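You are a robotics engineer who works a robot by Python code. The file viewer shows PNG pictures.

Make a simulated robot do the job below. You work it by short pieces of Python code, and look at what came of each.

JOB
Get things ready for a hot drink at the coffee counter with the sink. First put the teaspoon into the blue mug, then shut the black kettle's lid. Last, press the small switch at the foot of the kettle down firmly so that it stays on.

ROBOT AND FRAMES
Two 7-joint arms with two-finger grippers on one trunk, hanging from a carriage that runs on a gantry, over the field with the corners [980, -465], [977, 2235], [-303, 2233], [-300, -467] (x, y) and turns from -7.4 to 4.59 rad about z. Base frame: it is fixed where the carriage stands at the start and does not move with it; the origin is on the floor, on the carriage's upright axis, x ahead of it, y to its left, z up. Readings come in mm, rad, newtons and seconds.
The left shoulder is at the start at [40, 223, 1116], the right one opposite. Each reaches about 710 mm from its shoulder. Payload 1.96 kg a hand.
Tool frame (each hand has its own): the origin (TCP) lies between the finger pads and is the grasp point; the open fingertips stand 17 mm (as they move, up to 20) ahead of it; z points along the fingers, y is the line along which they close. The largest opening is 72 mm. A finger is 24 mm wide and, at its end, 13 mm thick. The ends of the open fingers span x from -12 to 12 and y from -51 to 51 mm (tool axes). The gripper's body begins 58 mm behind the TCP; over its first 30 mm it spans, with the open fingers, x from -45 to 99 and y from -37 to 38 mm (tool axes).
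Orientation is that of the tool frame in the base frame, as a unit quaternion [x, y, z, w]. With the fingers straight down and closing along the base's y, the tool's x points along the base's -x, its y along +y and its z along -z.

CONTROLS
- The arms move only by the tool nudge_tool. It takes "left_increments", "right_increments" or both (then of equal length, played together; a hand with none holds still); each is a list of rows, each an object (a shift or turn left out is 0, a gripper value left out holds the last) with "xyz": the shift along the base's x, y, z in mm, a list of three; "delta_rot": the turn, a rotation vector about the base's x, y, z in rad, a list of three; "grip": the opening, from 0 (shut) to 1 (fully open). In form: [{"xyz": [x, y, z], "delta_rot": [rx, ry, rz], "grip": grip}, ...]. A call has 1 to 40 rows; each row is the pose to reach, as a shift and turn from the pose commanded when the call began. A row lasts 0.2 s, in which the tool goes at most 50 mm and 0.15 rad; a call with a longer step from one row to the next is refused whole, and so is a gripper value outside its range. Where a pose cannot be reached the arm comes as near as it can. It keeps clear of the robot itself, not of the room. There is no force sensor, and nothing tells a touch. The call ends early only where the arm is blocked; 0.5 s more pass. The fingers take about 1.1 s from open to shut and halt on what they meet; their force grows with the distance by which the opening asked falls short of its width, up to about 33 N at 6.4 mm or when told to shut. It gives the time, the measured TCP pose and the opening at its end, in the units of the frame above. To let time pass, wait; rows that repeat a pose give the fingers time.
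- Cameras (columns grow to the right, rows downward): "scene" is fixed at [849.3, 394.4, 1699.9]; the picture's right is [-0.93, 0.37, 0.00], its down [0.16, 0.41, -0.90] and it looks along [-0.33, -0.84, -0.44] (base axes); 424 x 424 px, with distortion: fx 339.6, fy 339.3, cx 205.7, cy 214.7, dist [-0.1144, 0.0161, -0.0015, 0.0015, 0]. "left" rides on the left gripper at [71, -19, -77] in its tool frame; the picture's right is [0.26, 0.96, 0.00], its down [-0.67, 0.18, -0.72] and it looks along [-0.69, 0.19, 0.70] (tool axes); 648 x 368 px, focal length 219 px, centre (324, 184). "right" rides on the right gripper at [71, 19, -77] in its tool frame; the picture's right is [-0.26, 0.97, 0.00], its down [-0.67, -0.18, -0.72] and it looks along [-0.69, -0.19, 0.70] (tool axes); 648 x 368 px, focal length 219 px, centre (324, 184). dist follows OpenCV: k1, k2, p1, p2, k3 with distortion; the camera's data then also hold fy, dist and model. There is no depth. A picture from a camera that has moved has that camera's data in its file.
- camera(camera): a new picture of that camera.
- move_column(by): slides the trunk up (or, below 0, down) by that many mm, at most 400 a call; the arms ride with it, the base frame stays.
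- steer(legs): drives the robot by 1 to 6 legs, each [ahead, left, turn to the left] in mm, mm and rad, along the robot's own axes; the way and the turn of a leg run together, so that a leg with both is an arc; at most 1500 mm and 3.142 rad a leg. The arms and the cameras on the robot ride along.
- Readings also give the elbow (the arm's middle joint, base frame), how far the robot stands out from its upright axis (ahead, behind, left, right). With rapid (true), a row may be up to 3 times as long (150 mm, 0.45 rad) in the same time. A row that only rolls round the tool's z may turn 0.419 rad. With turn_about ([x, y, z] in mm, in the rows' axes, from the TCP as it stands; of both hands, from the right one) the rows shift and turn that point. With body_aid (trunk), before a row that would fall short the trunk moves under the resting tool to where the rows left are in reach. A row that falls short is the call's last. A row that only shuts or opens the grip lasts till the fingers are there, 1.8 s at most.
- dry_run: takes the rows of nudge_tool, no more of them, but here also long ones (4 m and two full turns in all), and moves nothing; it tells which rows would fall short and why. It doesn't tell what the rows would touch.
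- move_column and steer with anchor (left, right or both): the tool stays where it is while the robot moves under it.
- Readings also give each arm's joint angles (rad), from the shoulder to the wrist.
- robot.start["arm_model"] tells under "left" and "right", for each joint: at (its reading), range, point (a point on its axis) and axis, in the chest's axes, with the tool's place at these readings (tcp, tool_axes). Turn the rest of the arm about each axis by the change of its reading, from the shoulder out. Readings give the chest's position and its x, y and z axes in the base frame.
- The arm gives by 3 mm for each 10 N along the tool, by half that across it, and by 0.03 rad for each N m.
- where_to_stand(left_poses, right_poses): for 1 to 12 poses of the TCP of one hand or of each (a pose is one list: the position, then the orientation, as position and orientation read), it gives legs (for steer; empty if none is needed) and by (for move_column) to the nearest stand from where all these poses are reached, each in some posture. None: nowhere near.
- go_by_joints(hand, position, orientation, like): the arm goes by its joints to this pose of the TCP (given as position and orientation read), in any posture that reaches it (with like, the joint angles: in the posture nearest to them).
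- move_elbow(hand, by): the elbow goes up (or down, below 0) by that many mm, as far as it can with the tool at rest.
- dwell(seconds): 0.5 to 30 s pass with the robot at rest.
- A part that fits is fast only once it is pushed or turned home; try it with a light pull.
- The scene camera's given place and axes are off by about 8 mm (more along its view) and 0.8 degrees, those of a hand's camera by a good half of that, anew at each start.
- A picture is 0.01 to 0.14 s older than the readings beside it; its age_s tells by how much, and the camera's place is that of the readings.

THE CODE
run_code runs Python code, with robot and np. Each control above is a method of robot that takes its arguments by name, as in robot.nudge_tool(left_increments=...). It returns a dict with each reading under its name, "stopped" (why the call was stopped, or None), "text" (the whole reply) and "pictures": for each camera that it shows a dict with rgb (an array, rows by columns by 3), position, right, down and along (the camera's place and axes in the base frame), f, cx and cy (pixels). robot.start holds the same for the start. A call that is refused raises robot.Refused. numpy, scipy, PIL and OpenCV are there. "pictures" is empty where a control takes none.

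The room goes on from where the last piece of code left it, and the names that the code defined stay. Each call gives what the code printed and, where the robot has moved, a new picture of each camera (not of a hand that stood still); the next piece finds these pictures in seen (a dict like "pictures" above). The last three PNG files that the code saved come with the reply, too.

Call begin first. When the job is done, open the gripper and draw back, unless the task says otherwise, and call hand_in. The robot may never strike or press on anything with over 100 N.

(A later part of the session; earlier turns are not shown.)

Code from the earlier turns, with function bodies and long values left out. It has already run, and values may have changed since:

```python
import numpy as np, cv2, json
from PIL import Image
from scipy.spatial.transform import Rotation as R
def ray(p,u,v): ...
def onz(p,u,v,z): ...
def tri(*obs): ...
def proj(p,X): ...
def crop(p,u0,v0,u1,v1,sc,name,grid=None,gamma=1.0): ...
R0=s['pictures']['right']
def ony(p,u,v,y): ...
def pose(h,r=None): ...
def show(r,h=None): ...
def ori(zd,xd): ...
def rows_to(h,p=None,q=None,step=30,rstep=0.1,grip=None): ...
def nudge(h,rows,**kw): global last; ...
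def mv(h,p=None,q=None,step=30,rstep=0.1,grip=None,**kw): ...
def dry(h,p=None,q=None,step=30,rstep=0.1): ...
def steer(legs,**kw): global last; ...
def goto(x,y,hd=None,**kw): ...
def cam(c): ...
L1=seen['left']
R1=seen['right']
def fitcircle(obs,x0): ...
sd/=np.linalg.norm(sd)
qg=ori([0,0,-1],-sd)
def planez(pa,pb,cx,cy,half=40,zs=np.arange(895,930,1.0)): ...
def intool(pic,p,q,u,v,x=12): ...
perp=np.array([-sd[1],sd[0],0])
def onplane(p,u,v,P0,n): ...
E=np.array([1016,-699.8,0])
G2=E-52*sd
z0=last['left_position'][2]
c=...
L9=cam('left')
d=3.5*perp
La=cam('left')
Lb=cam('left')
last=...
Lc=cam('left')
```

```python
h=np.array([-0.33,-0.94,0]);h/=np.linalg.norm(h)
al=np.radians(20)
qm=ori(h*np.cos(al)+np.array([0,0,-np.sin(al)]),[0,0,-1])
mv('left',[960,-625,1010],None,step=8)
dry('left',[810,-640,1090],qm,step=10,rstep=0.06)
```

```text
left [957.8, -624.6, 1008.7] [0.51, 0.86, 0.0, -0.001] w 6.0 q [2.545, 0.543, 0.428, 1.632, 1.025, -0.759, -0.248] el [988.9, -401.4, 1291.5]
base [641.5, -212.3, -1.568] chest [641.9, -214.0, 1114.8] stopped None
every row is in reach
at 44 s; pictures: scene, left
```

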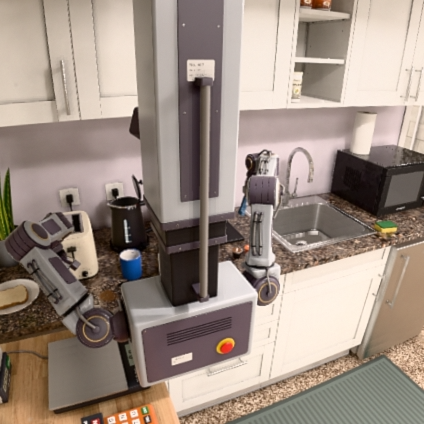

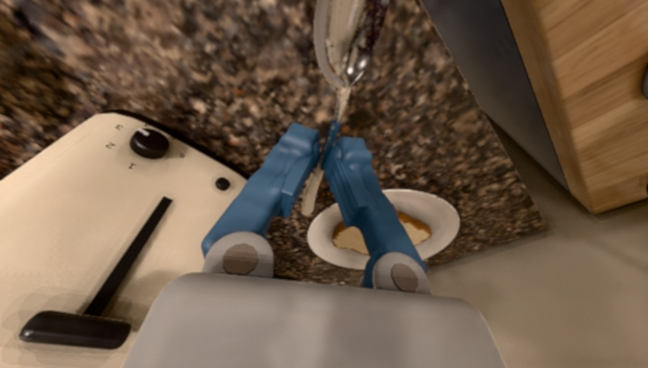

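```python
print('lever',tri((seen['left'],75,330),(L1,446,234)))
mv('left',[810,-620,1090],qm,step=10,rstep=0.06)
```

```text
lever (array([ 907.4, -720.5, 1067.9]), [0.3, 0.3])
left [812.9, -620.8, 1088.6] [0.667, 0.487, -0.461, 0.324] w 6.0 q [2.571, 1.068, 0.89, 2.512, 0.714, 0.585, -0.606] el [1084.3, -344.2, 1225.7]
base [641.5, -212.3, -1.568] chest [641.9, -214.0, 1115.1] stopped None
at 50 s; pictures: scene, left
```

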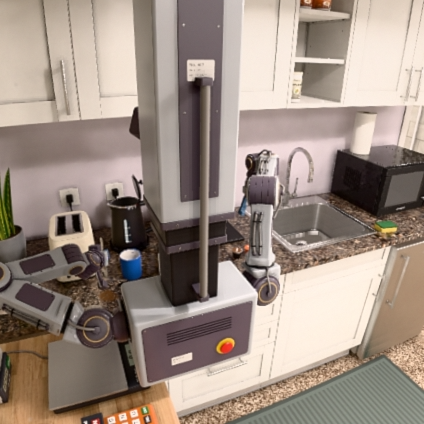

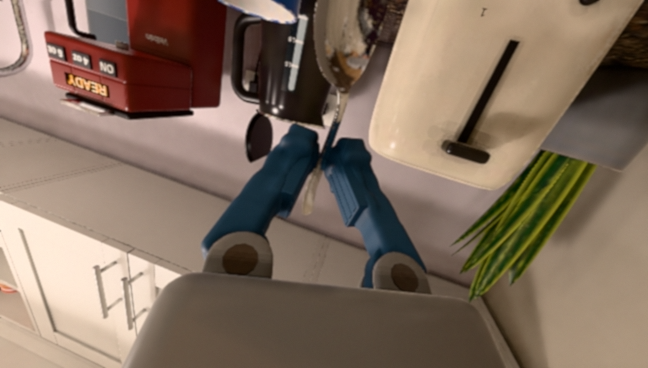

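```python
def lookq(h,dirv,up=[0,0,1]):
    # tool orientation such that the hand camera looks along dirv, camera under the tool
    d=np.array(dirv,float);d/=np.linalg.norm(d)
    a=np.array([-0.69,-0.19 if h=='right' else 0.19,0.70]);a/=np.linalg.norm(a)
    dn=np.array([-0.67,-0.18 if h=='right' else 0.18,-0.72])
    u=np.array(up,float);u-=d*(u@d);u/=np.linalg.norm(u)
    return R.align_vectors([d,u],[a,dn/np.linalg.norm(dn)],weights=[10,1])[0]
qo=lookq('right',[0.93,-0.25,-0.32]);print(qo.as_matrix().round(2))
dry('right',[470,-640,1090],qo)
mv('right',[470,-640,1090],qo)
MC=np.array([703.5,-721,0])
p=MC-2*h;p[2]=1115
mv('left',[790,-640,1115],qm,step=10)
mv('left',p,qm,step=10)
```

```text
[[-0.91  0.02  0.42]
 [-0.03  0.99 -0.11]
 [-0.42 -0.11 -0.9 ]]
every row is in reach
right [471.7, -637.0, 1093.1] [-0.001, 0.974, -0.057, 0.218] w 71.8 q [2.669, -0.091, -0.424, 1.607, -1.157, -0.77, -0.934] el [431.1, -400.9, 1337.4]
base [641.5, -212.3, -1.568] chest [641.9, -214.0, 1115.0] stopped None
left [790.5, -640.0, 1115.6] [0.669, 0.471, -0.469, 0.331] w 6.0 q [2.55, 0.942, 0.979, 2.412, 0.723, 0.545, -0.555] el [1062.7, -359.6, 1249.3]
base [641.5, -212.3, -1.568] chest [642.2, -215.1, 1115.3] stopped None
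left [704.7, -719.8, 1115.2] [0.667, 0.474, -0.468, 0.334] w 6.0 q [2.353, 0.478, 1.03, 1.979, 0.637, 0.546, -0.475] el [963.1, -434.7, 1277.1]
base [641.5, -212.3, -1.568] chest [642.2, -215.1, 1115.3] stopped None
at 58 s; pictures: scene, right, left
```

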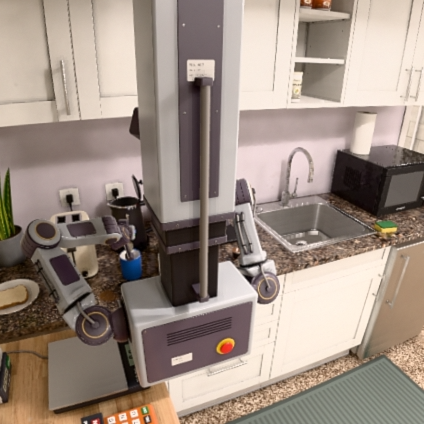

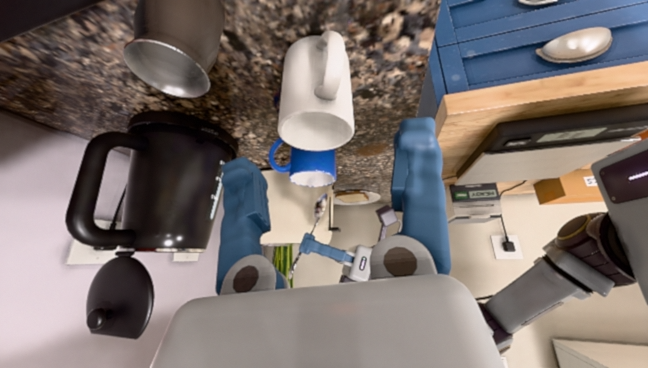

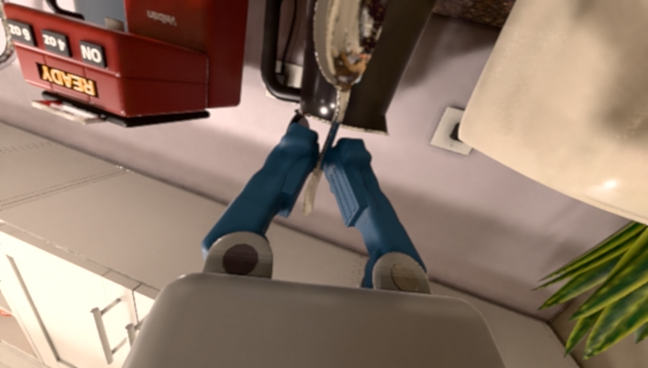

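```python
R2=seen['right'];S2=seen['scene']
def cropr(p,u0,v0,u1,v1,sc,name,pts=None,gamma=1.0,rot=True):
    im=(255*(p['rgb'][v0:v1,u0:u1]/255.)**gamma).astype(np.uint8)
    im=np.array(Image.fromarray(im).resize(((u1-u0)*sc,(v1-v0)*sc),Image.BICUBIC))
    if pts is not None:
        for u,v in proj(p,pts): cv2.circle(im,(int((u-u0+.5)*sc),int((v-v0+.5)*sc)),2,(255,0,0),-1)
    Image.fromarray(im[::-1,::-1] if rot else im).save(name)
def circ(c,r,z,n=24): 
    t=np.linspace(0,2*np.pi,n,endpoint=False);return np.c_[c[0]+r*np.cos(t),c[1]+r*np.sin(t),np.full(n,z)]
pl,ql=pose('left')
pts=np.r_[circ(MC,40.4,1004),[pl,pl+ql.apply([86,0,8]),pl+ql.apply([-52,0,20])]]
cropr(R2,250,130,420,300,7,'a.png',pts)
crop(R2,250,130,420,300,7,'b.png',10)
crop(S2,90,200,170,290,12,'c.png',10)
```

```text
at 58 s; pictures: a.png, b.png, c.png
```

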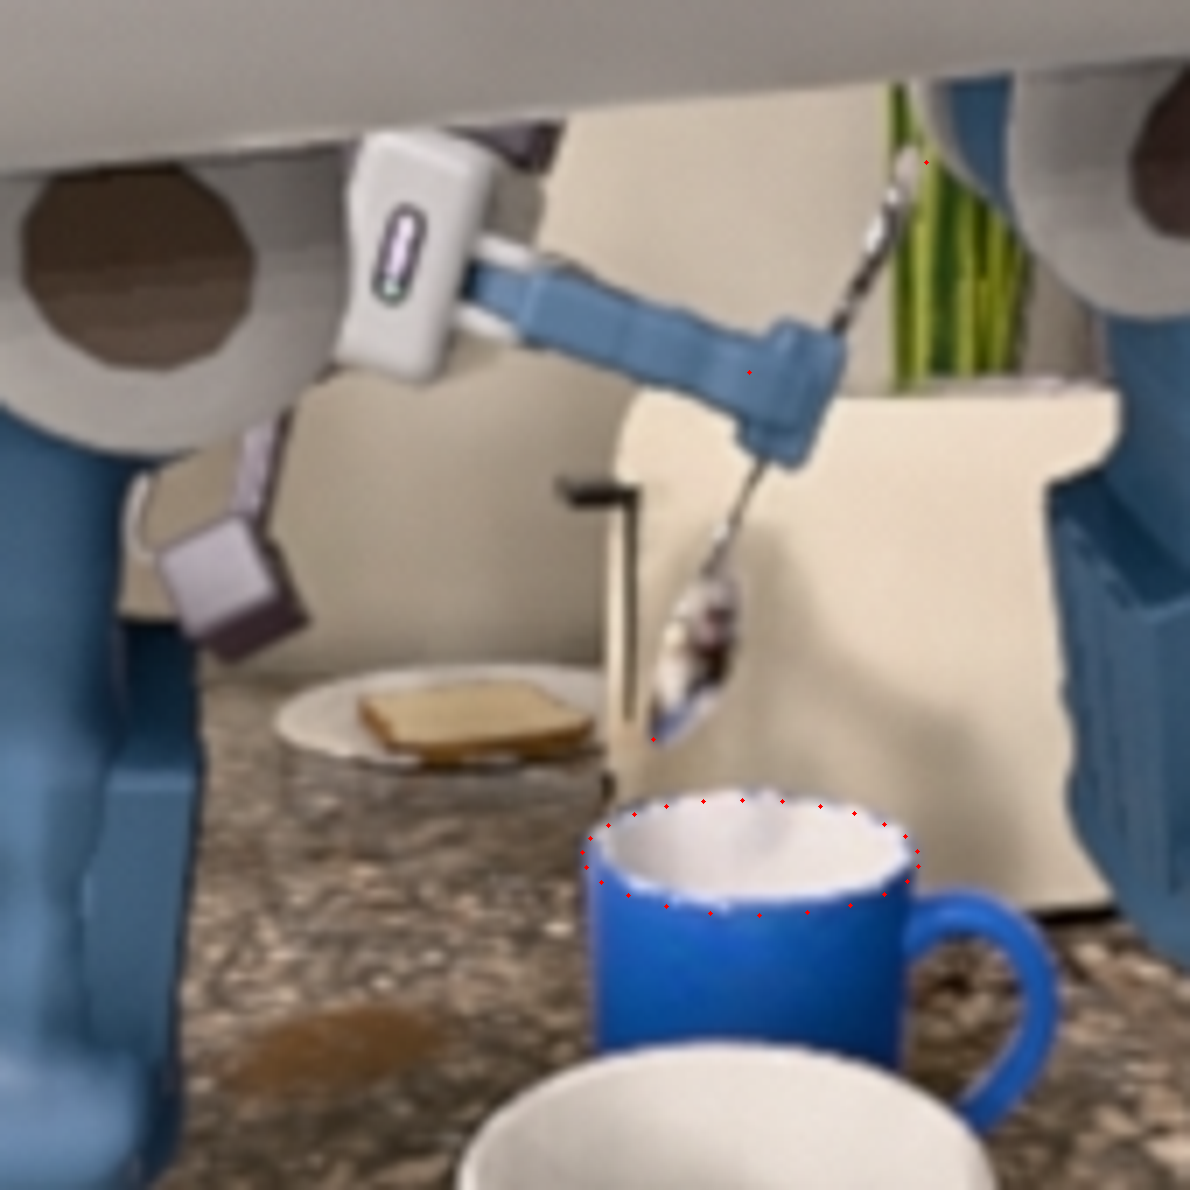

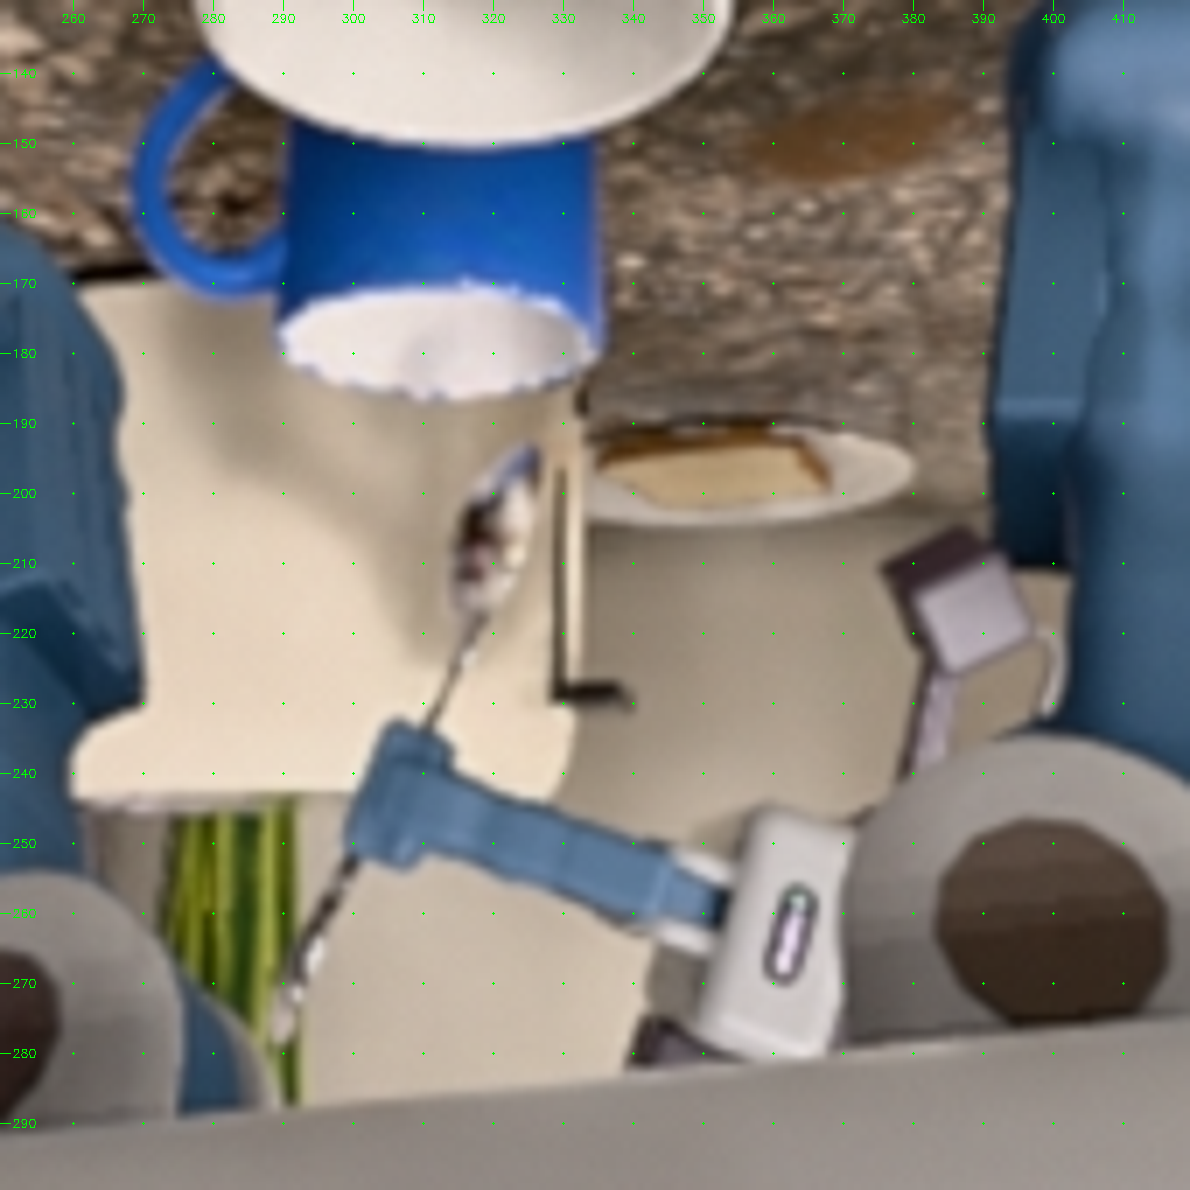

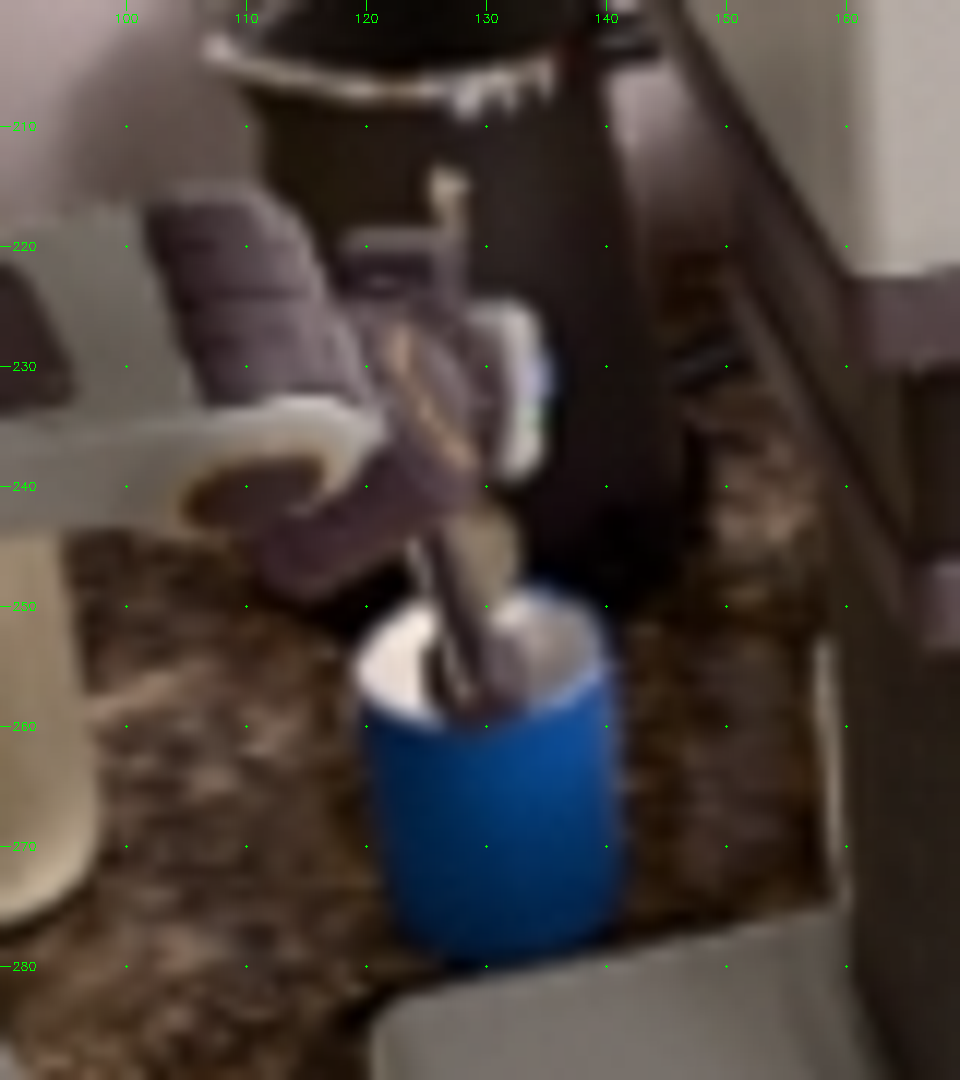

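```python
p=MC+1*h;p[2]=1035
mv('left',p,qm,step=8)
R3=cam('right');pl,ql=pose('left')
pts=np.r_[circ(MC,40.4,1005),[pl,pl+ql.apply([86,0,8]),pl+ql.apply([-52,0,20])]]
cropr(R3,250,110,420,260,7,'a.png',pts)
Ld=cam('left');cropr(Ld,120,0,520,260,3,'b.png',circ(MC,40.4,1005,48))
```

```text
left [703.0, -722.6, 1035.7] [0.667, 0.474, -0.468, 0.334] w 6.0 q [2.161, 0.45, 0.923, 1.997, 0.436, 0.763, -0.595] el [958.7, -465.9, 1237.9]
base [641.5, -212.3, -1.568] chest [643.4, -214.6, 1115.0] stopped None
at 61 s; pictures: scene, left, a.png, b.png
```

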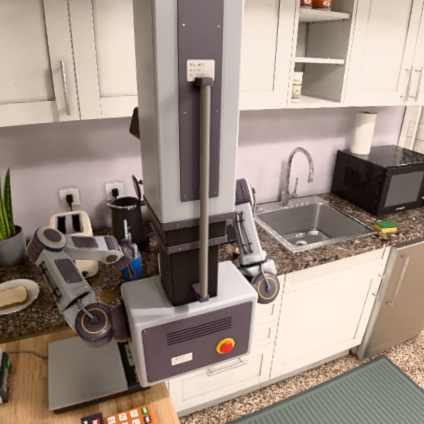

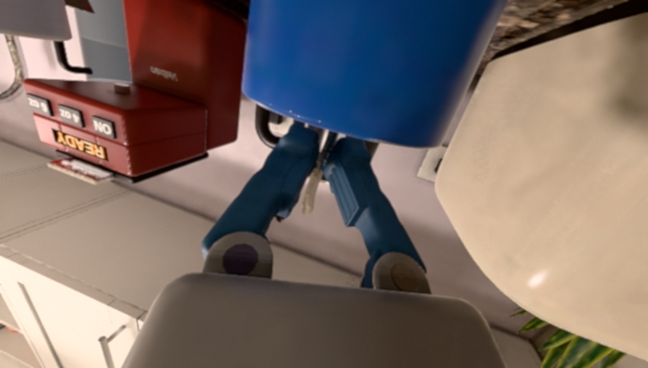

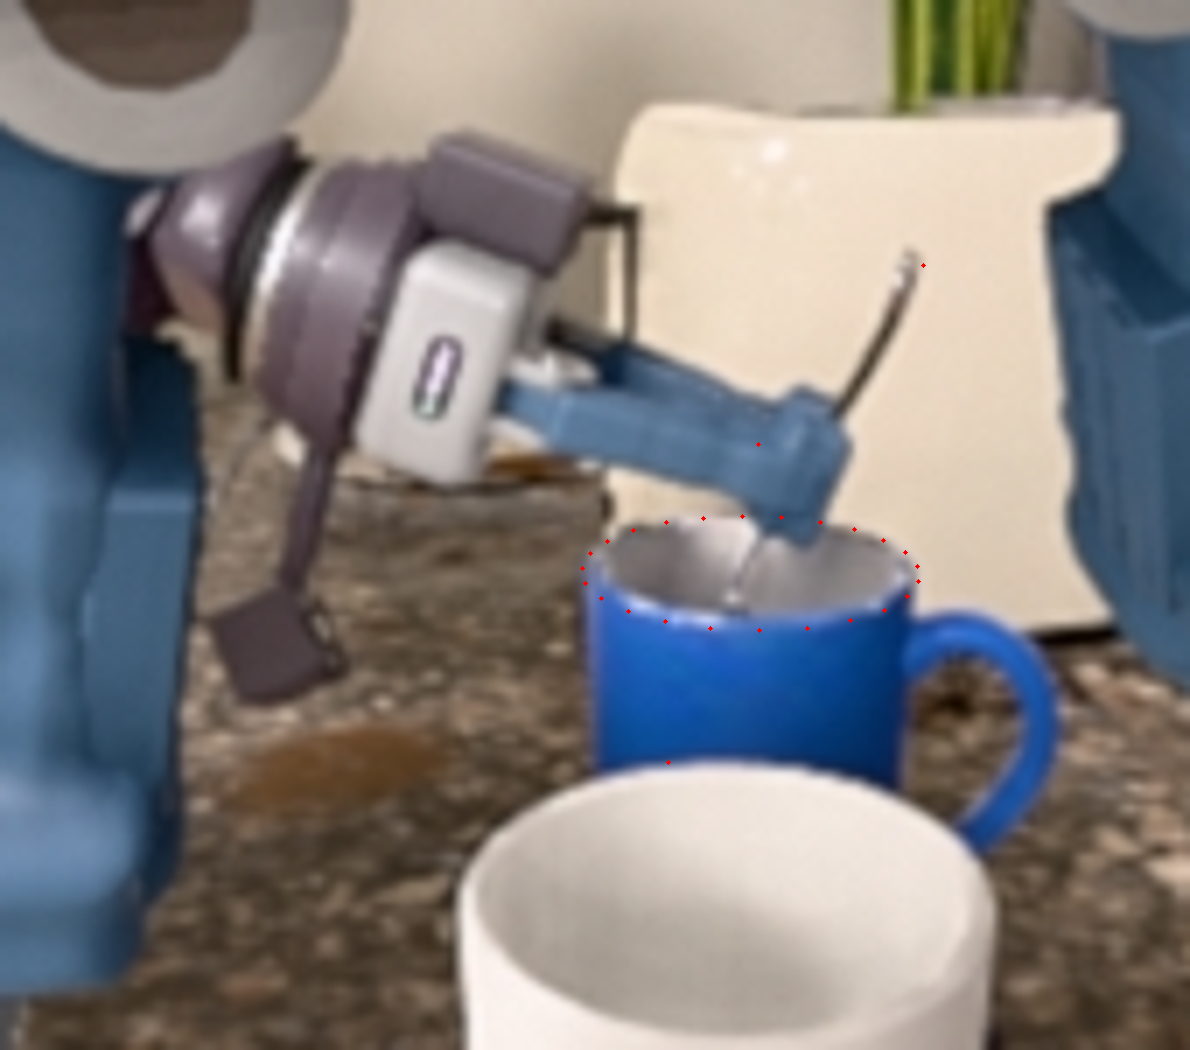

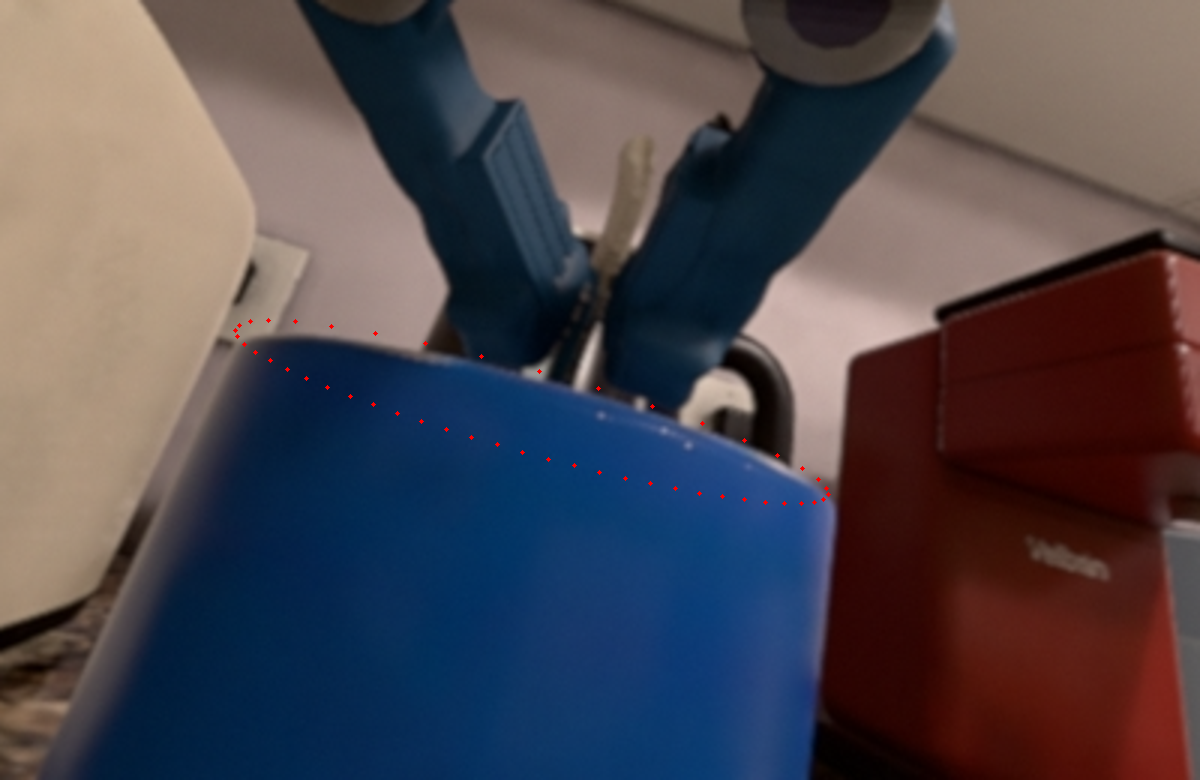

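```python
p=MC+1*h;p[2]=1011
mv('left',p,qm,step=4)
R3=cam('right');cropr(R3,250,110,420,260,6,'a.png')
nudge('left',[{'grip':0.1},{'grip':0.13},{'grip':0.16},{'grip':0.2},{'grip':0.24},{'grip':0.24},{'grip':0.24}]);show(last,'left')
R4=cam('right');cropr(R4,250,110,420,260,6,'b.png')
```

```text
left [702.5, -720.9, 1010.4] [0.669, 0.475, -0.467, 0.329] w 6.0 q [2.112, 0.44, 0.874, 1.991, 0.346, 0.799, -0.648] el [957.7, -471.4, 1227.6]
base [641.5, -212.3, -1.568] chest [643.4, -214.5, 1115.0] stopped None
left [702.5, -720.8, 1010.4] [0.669, 0.475, -0.467, 0.329] w 16.9 q [2.112, 0.44, 0.874, 1.991, 0.346, 0.799, -0.648] el [957.7, -471.4, 1227.6]
base [641.5, -212.3, -1.568] chest [643.4, -214.5, 1115.0] stopped None
at 64 s; pictures: scene, left, a.png, b.png
```

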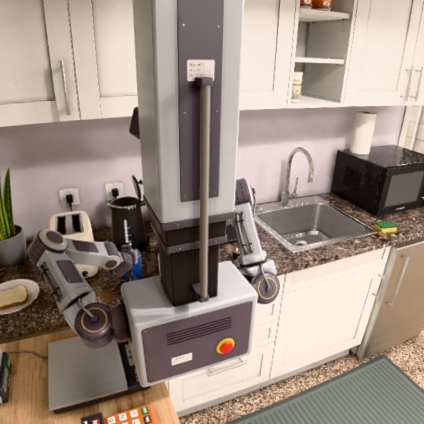

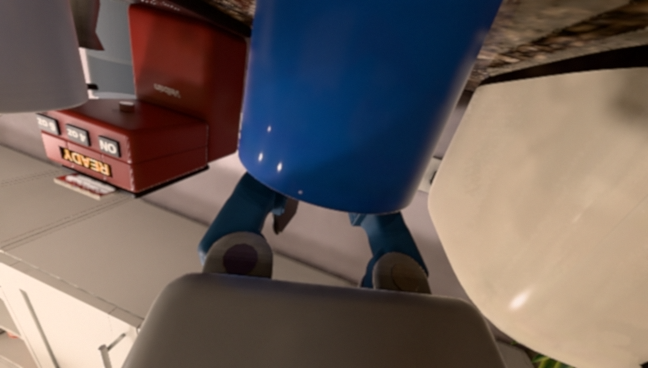

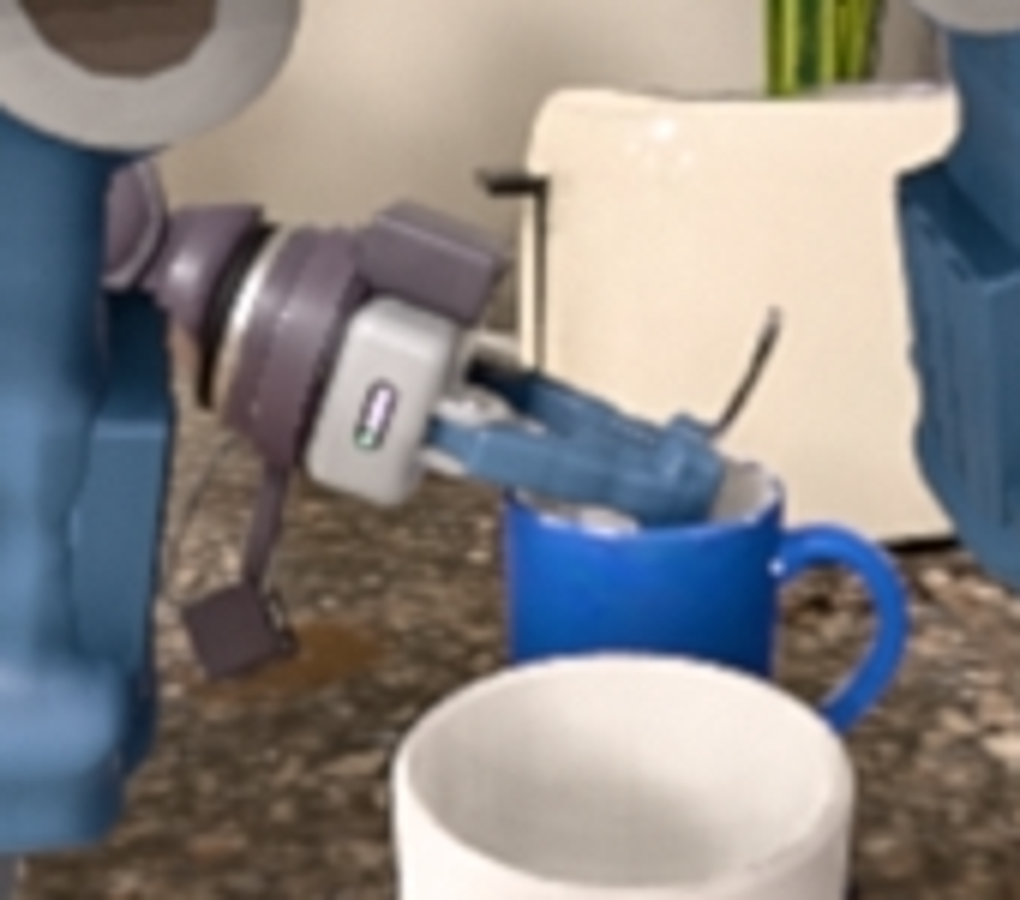

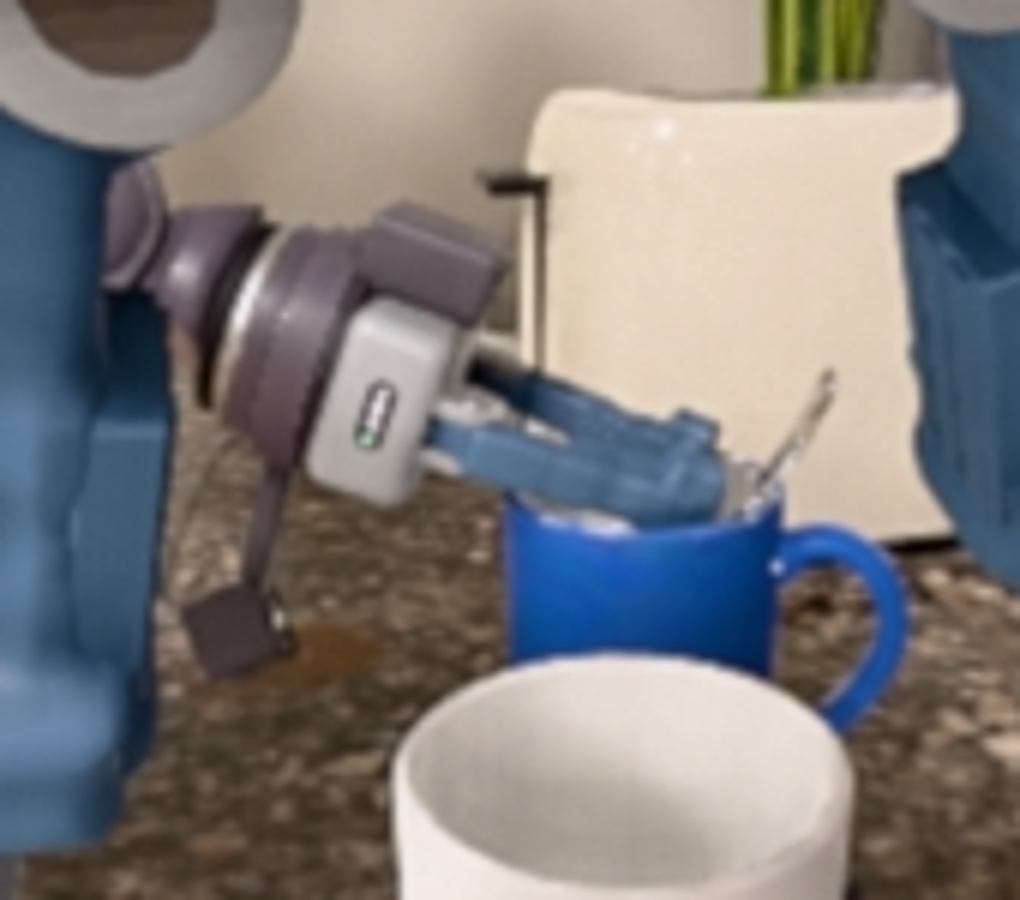

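```python
p=MC-6*h;p[2]=1050
mv('left',p,qm,step=8)
mv('left',[730,-660,1140],qm,step=20)
mv('left',[730,-680,1230],ori([0,-0.15,-1],[0,1,0]),step=20,grip=1.0)
Le=cam('left');crop(Le,200,0,460,290,4,'a.png',20,gamma=0.7)
crop(R2,50,90,260,350,5,'b.png',10,gamma=0.6)
```

```text
left [705.8, -714.8, 1048.4] [0.668, 0.474, -0.469, 0.33] w 16.9 q [2.217, 0.475, 0.932, 2.037, 0.476, 0.731, -0.557] el [963.1, -456.9, 1250.6]
base [641.5, -212.3, -1.568] chest [643.4, -214.6, 1115.0] stopped None
left [730.2, -660.5, 1141.5] [0.67, 0.471, -0.468, 0.333] w 16.9 q [2.545, 0.614, 1.059, 2.234, 0.782, 0.499, -0.328] el [995.2, -391.6, 1297.5]
base [641.5, -212.4, -1.568] chest [643.4, -214.5, 1114.9] stopped None
left [729.4, -679.3, 1229.0] [0.706, 0.705, -0.048, 0.054] w 71.7 q [2.534, -0.325, 0.178, 0.651, 0.712, -1.728, -0.358] el [778.2, -416.1, 1301.9]
base [641.5, -212.3, -1.568] chest [643.4, -214.5, 1115.1] stopped None
at 71 s; pictures: scene, left, a.png, b.png
```

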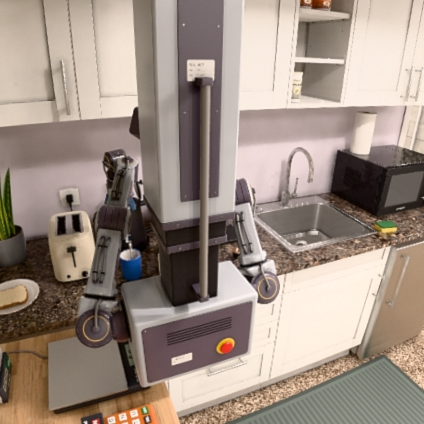

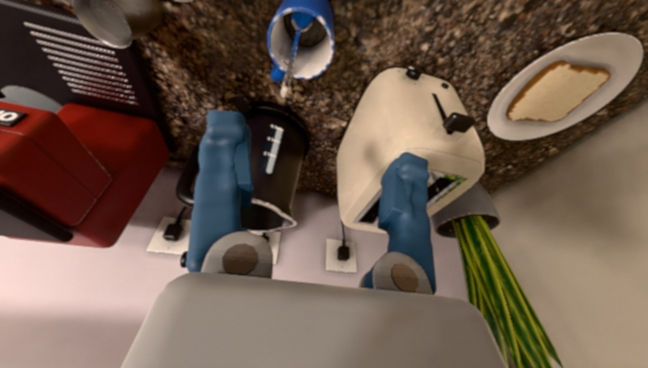

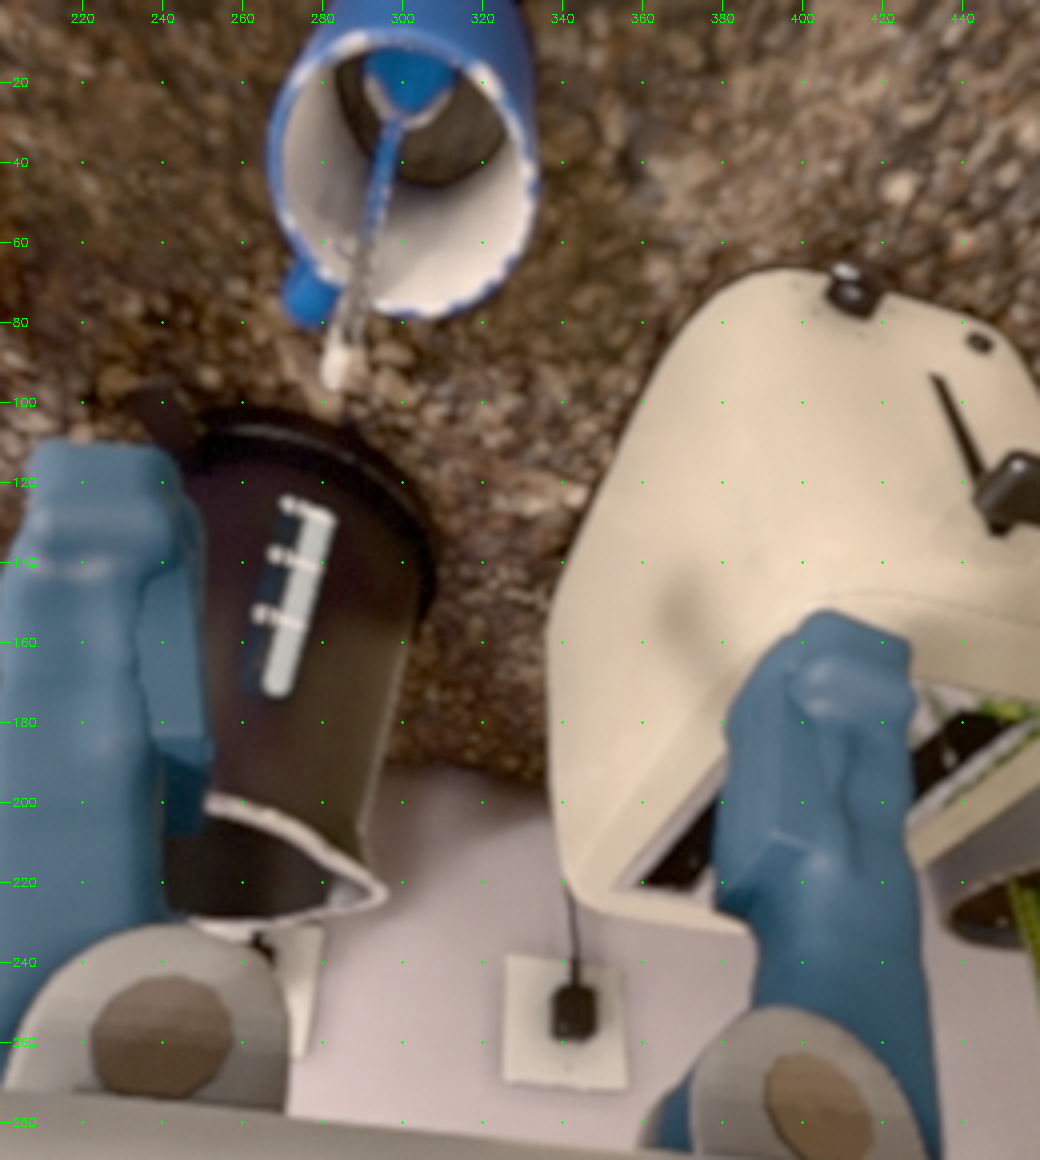

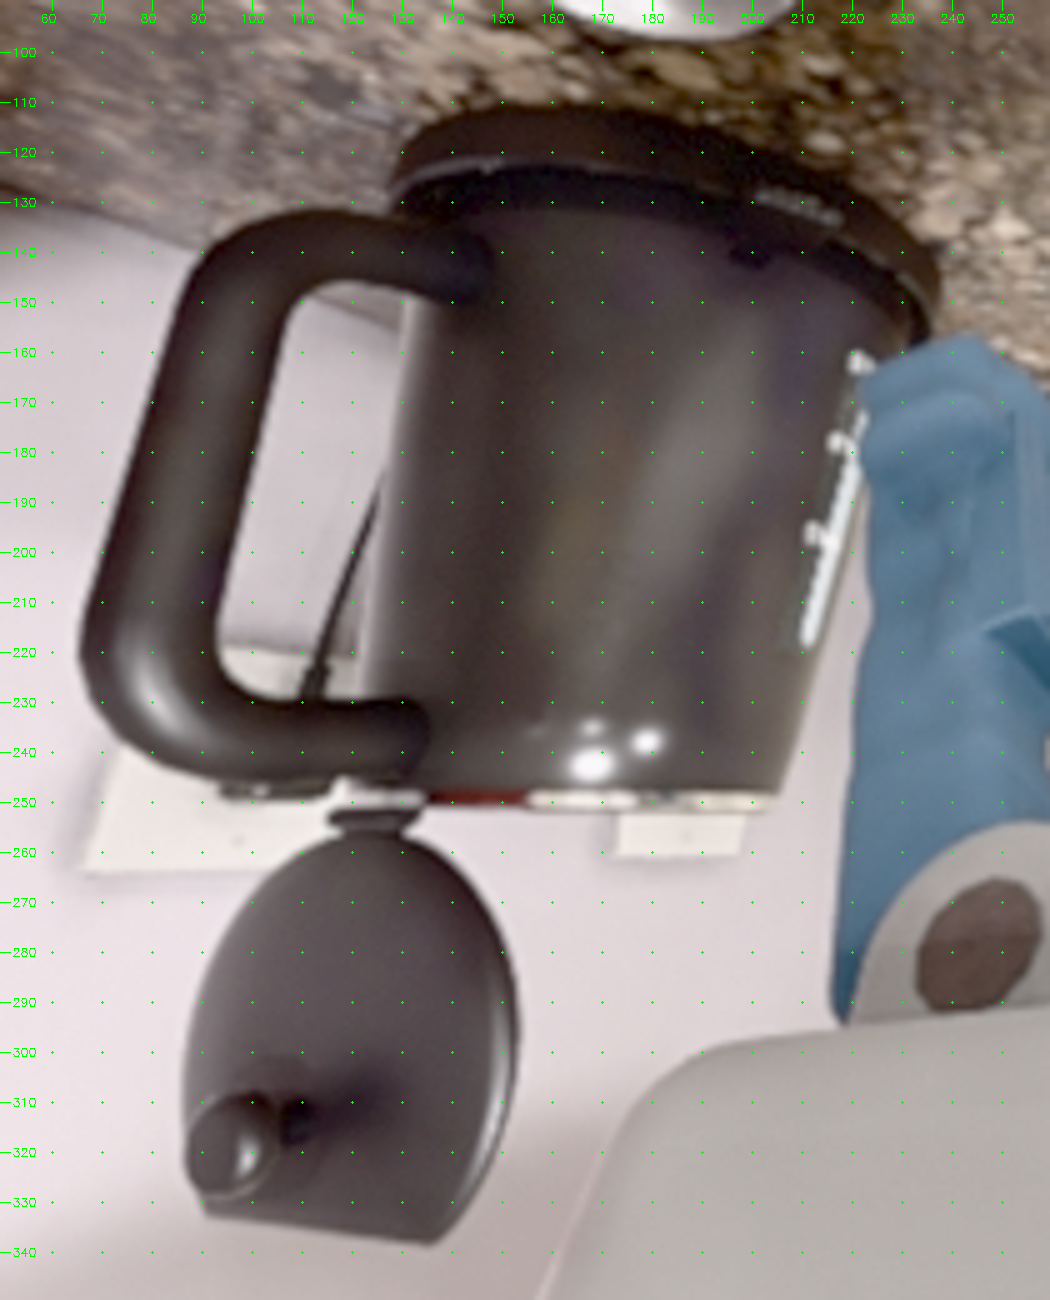

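```python
print('knob',tri((R1,606,328),(R2,95,319),(R0,37,340)))
print('hinge',tri((R1,574,273),(R2,124,253)))
print('lid cornerA',tri((R1,626,352.5),(R2,91,332.5),(R0,22,360)))
print('lid cornerB',tri((R2,136,338.5),(R0,57,359)))
print('switch',tri((R1,530,159),(R2,209,130),(R0,165,215)))
mv('right',[500,-640,1180],None)
mv('left',[850,-600,1229],None)
qv=lookq('right',[0.1,-0.95,-0.35]);print(qv.as_matrix().round(2))
dry('right',[600,-740,1180],qv)
```

```text
knob (array([ 595.7, -962.6, 1200.2]), [3.7, 1.1, 3.6])
hinge (array([ 599.7, -952.2, 1124.4]), [1.3, 1.3])
lid cornerA (array([  619.2, -1001.2,  1224.6]), [1.5, 0.8, 0.7])
lid cornerB (array([ 622.1, -921.5, 1225.5]), [1.7, 1.7])
switch (array([ 609.4, -857.9,  942.6]), [2.0, 2.6, 2.0])
right [498.7, -641.2, 1178.5] [-0.001, 0.974, -0.057, 0.218] w 71.8 q [2.731, 0.049, -0.175, 1.316, -1.208, -1.056, -0.578] el [403.0, -382.3, 1343.7]
base [641.5, -212.3, -1.568] chest [643.4, -214.5, 1115.1] stopped None
left [850.4, -599.0, 1229.5] [0.705, 0.705, -0.052, 0.054] w 71.7 q [2.965, 0.042, 0.339, 1.374, 0.984, -1.395, -0.672] el [868.2, -322.4, 1368.4]
base [641.5, -212.4, -1.568] chest [643.3, -214.6, 1115.1] stopped None
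[[-0.35  0.93  0.05]
 [ 0.85  0.34 -0.41]
 [-0.4  -0.1  -0.91]]
every row is in reach
at 74 s; pictures: scene, right, left
```

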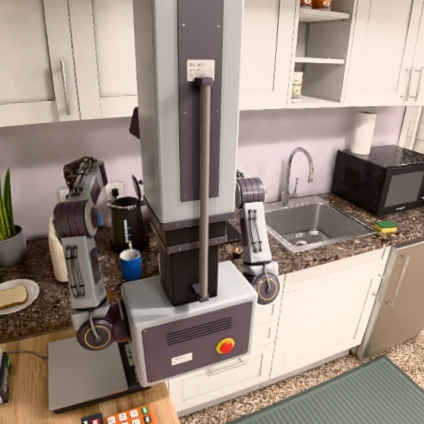

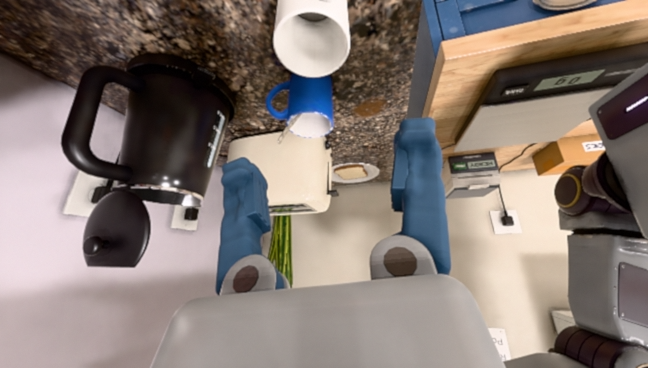

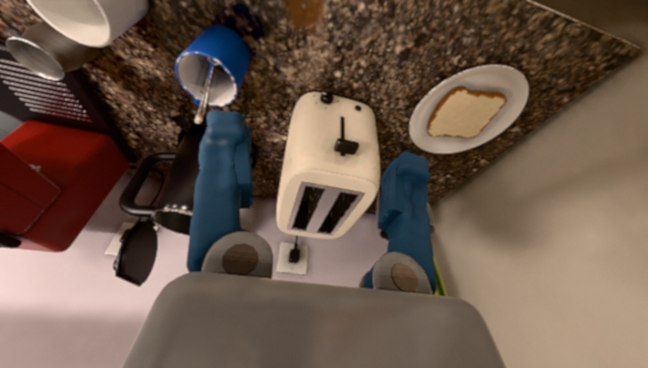

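```python
R5=seen['right'];Lf=seen['left']
mv('right',[610,-760,1130],qv)
R6=cam('right');crop(R6,200,20,460,300,4,'a.png',10,gamma=0.6)
crop(Lf,100,90,220,300,6,'b.png',10,gamma=0.6)
```

```text
right [610.0, -758.9, 1128.9] [0.554, 0.807, -0.155, 0.135] w 71.8 q [2.433, -0.351, 0.002, 0.892, -0.396, -1.056, 0.316] el [506.7, -436.5, 1284.2]
base [641.5, -212.3, -1.568] chest [643.4, -214.5, 1115.1] stopped None
at 77 s; pictures: scene, right, a.png, b.png
```

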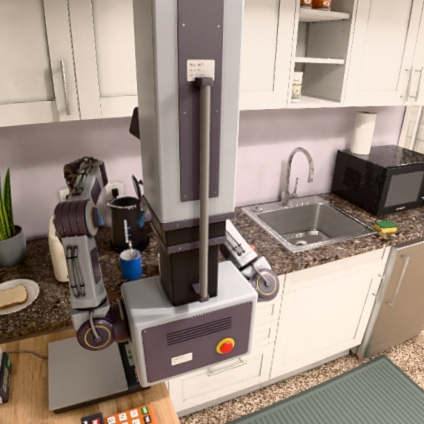

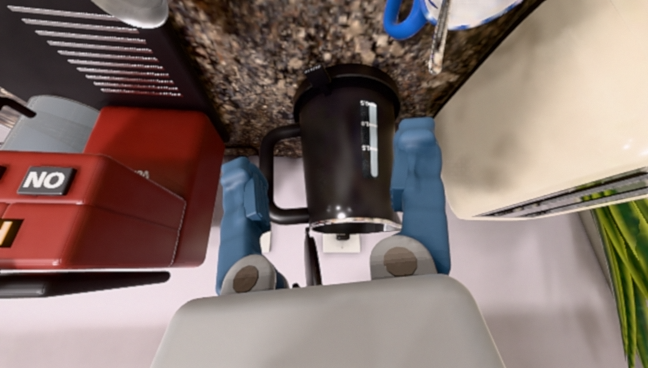

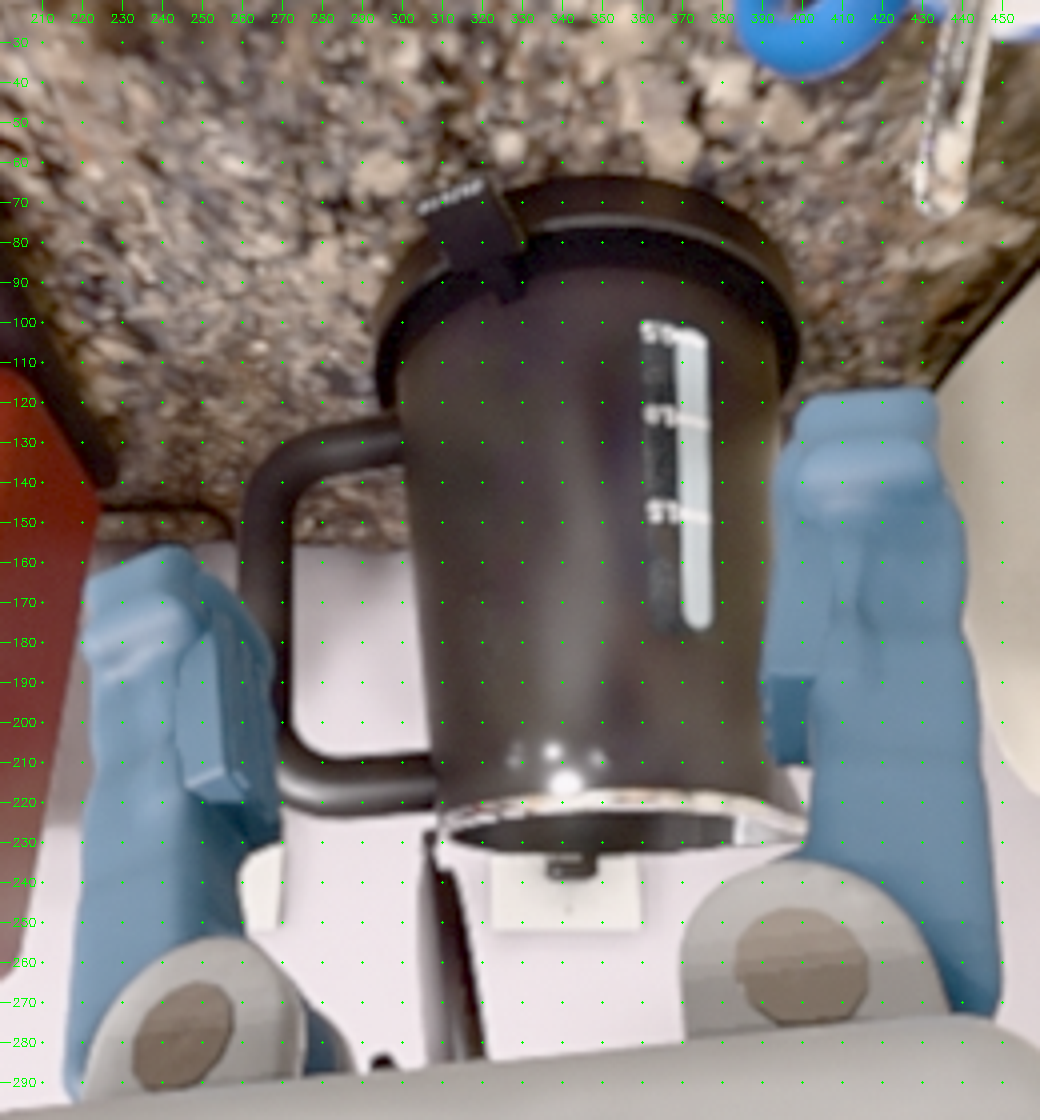

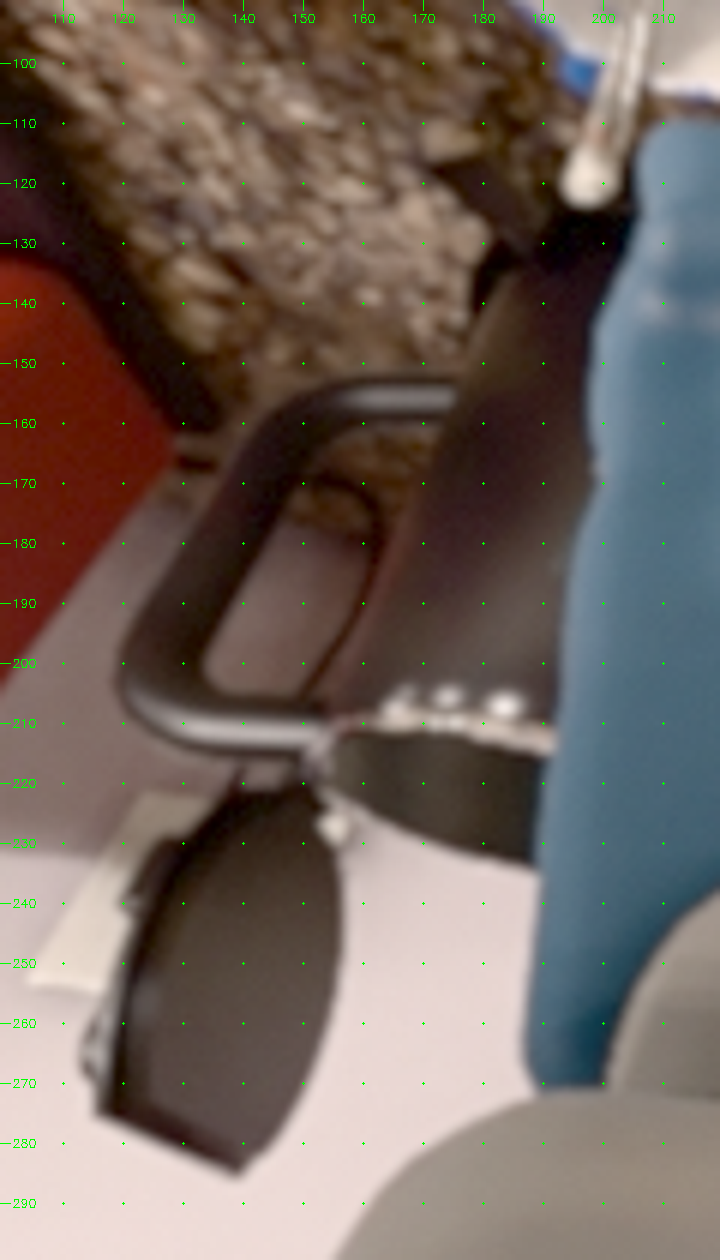

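```python
print('sw corner -x',tri((R6,304,72),(R1,523,162),(R2,201,128)))
print('sw corner +x',tri((R6,321.5,65.5),(R1,538,156),(R2,218,133)))
print('sw root',tri((R6,327,94),(R1,534.5,173),(R2,199,143)))
print('sw inner +x',tri((R6,331,80),(R1,542,165)))
print('hinge',tri((R6,307,229),(R2,124,253),(R1,574,273)))
print('spout',tri((R6,402,227),(Le,296,223)))
print('lidA',tri((R1,626,352.5),(R2,91,332.5),(R0,22,360),(R5,87,265),(Lf,115.5,275)))
print('lidB',tri((R2,136,338.5),(R0,57,359),(R5,135,267),(Lf,139,285)))
print('knob',tri((R1,606,328),(R2,95,319),(R5,93,246)))
print('rim',fitcircle([(R6,[(310,228),(320,222.5),(340,219),(360,218.5),(378,220),(330,233),(360,233.5),(380,232)]),(Le,[(252,200),(265,203),(247,231),(262,232)]),(Lf,[(152,214),(165,209),(180,210),(190,213),(170,230),(188,235)]),(R1,[(585,267),(600,260),(620,254),(640,250.5)])],[660,-960,1120,60]))
print('base',fitcircle([(R6,[(294,108),(298,92),(335,65),(355,63),(375,68),(390,82),(399,100)]),(R1,[(490,185),(500,173),(515,163),(550,150),(570,149),(583,155)]),(Le,[(255,102),(270,102),(290,110),(303,125),(308,142)])],[660,-960,910,85]))
print('spoon end',tri((R6,434,73),(Le,283,97),(Lf,198,124)))
print('cm corner',tri((R6,171,279),(R1,497,300)),tri((R6,205,264),(Le,113,247)))
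```

```text
sw corner -x (array([ 596.5, -861.9,  947.6]), [3.2, 3.7, 2.2])
sw corner +x (array([ 617.2, -850.6,  947.3]), [3.5, 2.2, 2.8])
sw root (array([ 627.7, -895.2,  950.3]), [1.4, 3.7, 3.0])
sw inner +x (array([ 631. , -875.7,  947.3]), [0.1, 0.1])
hinge (array([ 606.2, -961.4, 1123.1]), [0.8, 1.5, 2.3])
spout (array([ 748.7, -972.5, 1115.5]), [2.4, 2.4])
lidA (array([ 598.8, -966.2, 1223. ]), [5.7, 6.5, 4.9, 2.7, 4.9])
lidB (array([ 641.8, -947.6, 1229.5]), [4.5, 7.2, 2.0, 3.6])
knob (array([ 595.3, -962.4, 1201.2]), [3.8, 0.3, 3.6])
rim (array([ 669.5, -959.1, 1121.2,   61.4]), array([-2.5, -3.1,  1. , -0.5, -4.6, -0.7,  1.9,  4.1, -2.1, -0.8,  2. ,
        0.5, -2.2, -0.8, -0.8, -4.9, -3.1, -3.6,  1.3,  6. ,  7.5,  5.1]))
base (array([ 667. , -964.8,  911. ,   88.5]), array([-0.3, -4.6, -2.8, -1.9, -2.4, -5.2,  2.8,  2.4,  2. ,  0.1, -0. ,
        1. ,  3. ,  2.4,  3.8,  2.9, -2.1, -0.9]))
spoon end (array([ 692.4, -772.5, 1037.7]), [2.1, 2.4, 0.4])
cm corner (array([ 461.1, -926.3, 1172.8]), [10.7, 10.7]) (array([  443.9, -1059.7,  1167.4]), [1.0, 1.0])
at 77 s; pictures: none, as the robot has not moved
```

```python
ql_obs=lookq('left',[-0.45,-0.85,-0.3]);print(ql_obs.as_matrix().round(2))
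dry('left',[800,-730,1170],ql_obs)
mv('left',[800,-730,1170],ql_obs)
qp=ori([0.25,-0.75,-0.6],[0,0,-1])
qsw=ori([0.12,-0.3,-0.95],[-0.3,0.95,0])
def P7(p,q): return list(map(float,p))+q.as_quat().tolist()
w=robot.where_to_stand(right_poses=[P7([560,-950,1220],qp),P7([680,-950,1160],ori([0.1,-0.55,-0.83],[0,1,0])),P7([610,-860,955],qsw)])
print(w['text'])
```

```text
[[ 0.63  0.74 -0.22]
 [ 0.64 -0.66 -0.4 ]
 [-0.44  0.12 -0.89]]
every row is in reach
left [800.2, -730.5, 1169.4] [0.891, 0.389, -0.185, 0.142] w 71.7 q [2.63, 0.194, 0.504, 1.258, 0.513, -0.946, -0.972] el [901.1, -401.9, 1327.9]
base [641.5, -212.3, -1.568] chest [643.4, -214.5, 1115.1] stopped None
legs: [[251.2, 75.2, 0.0]]
by: 0.0
at 79 s; pictures: scene, left
```

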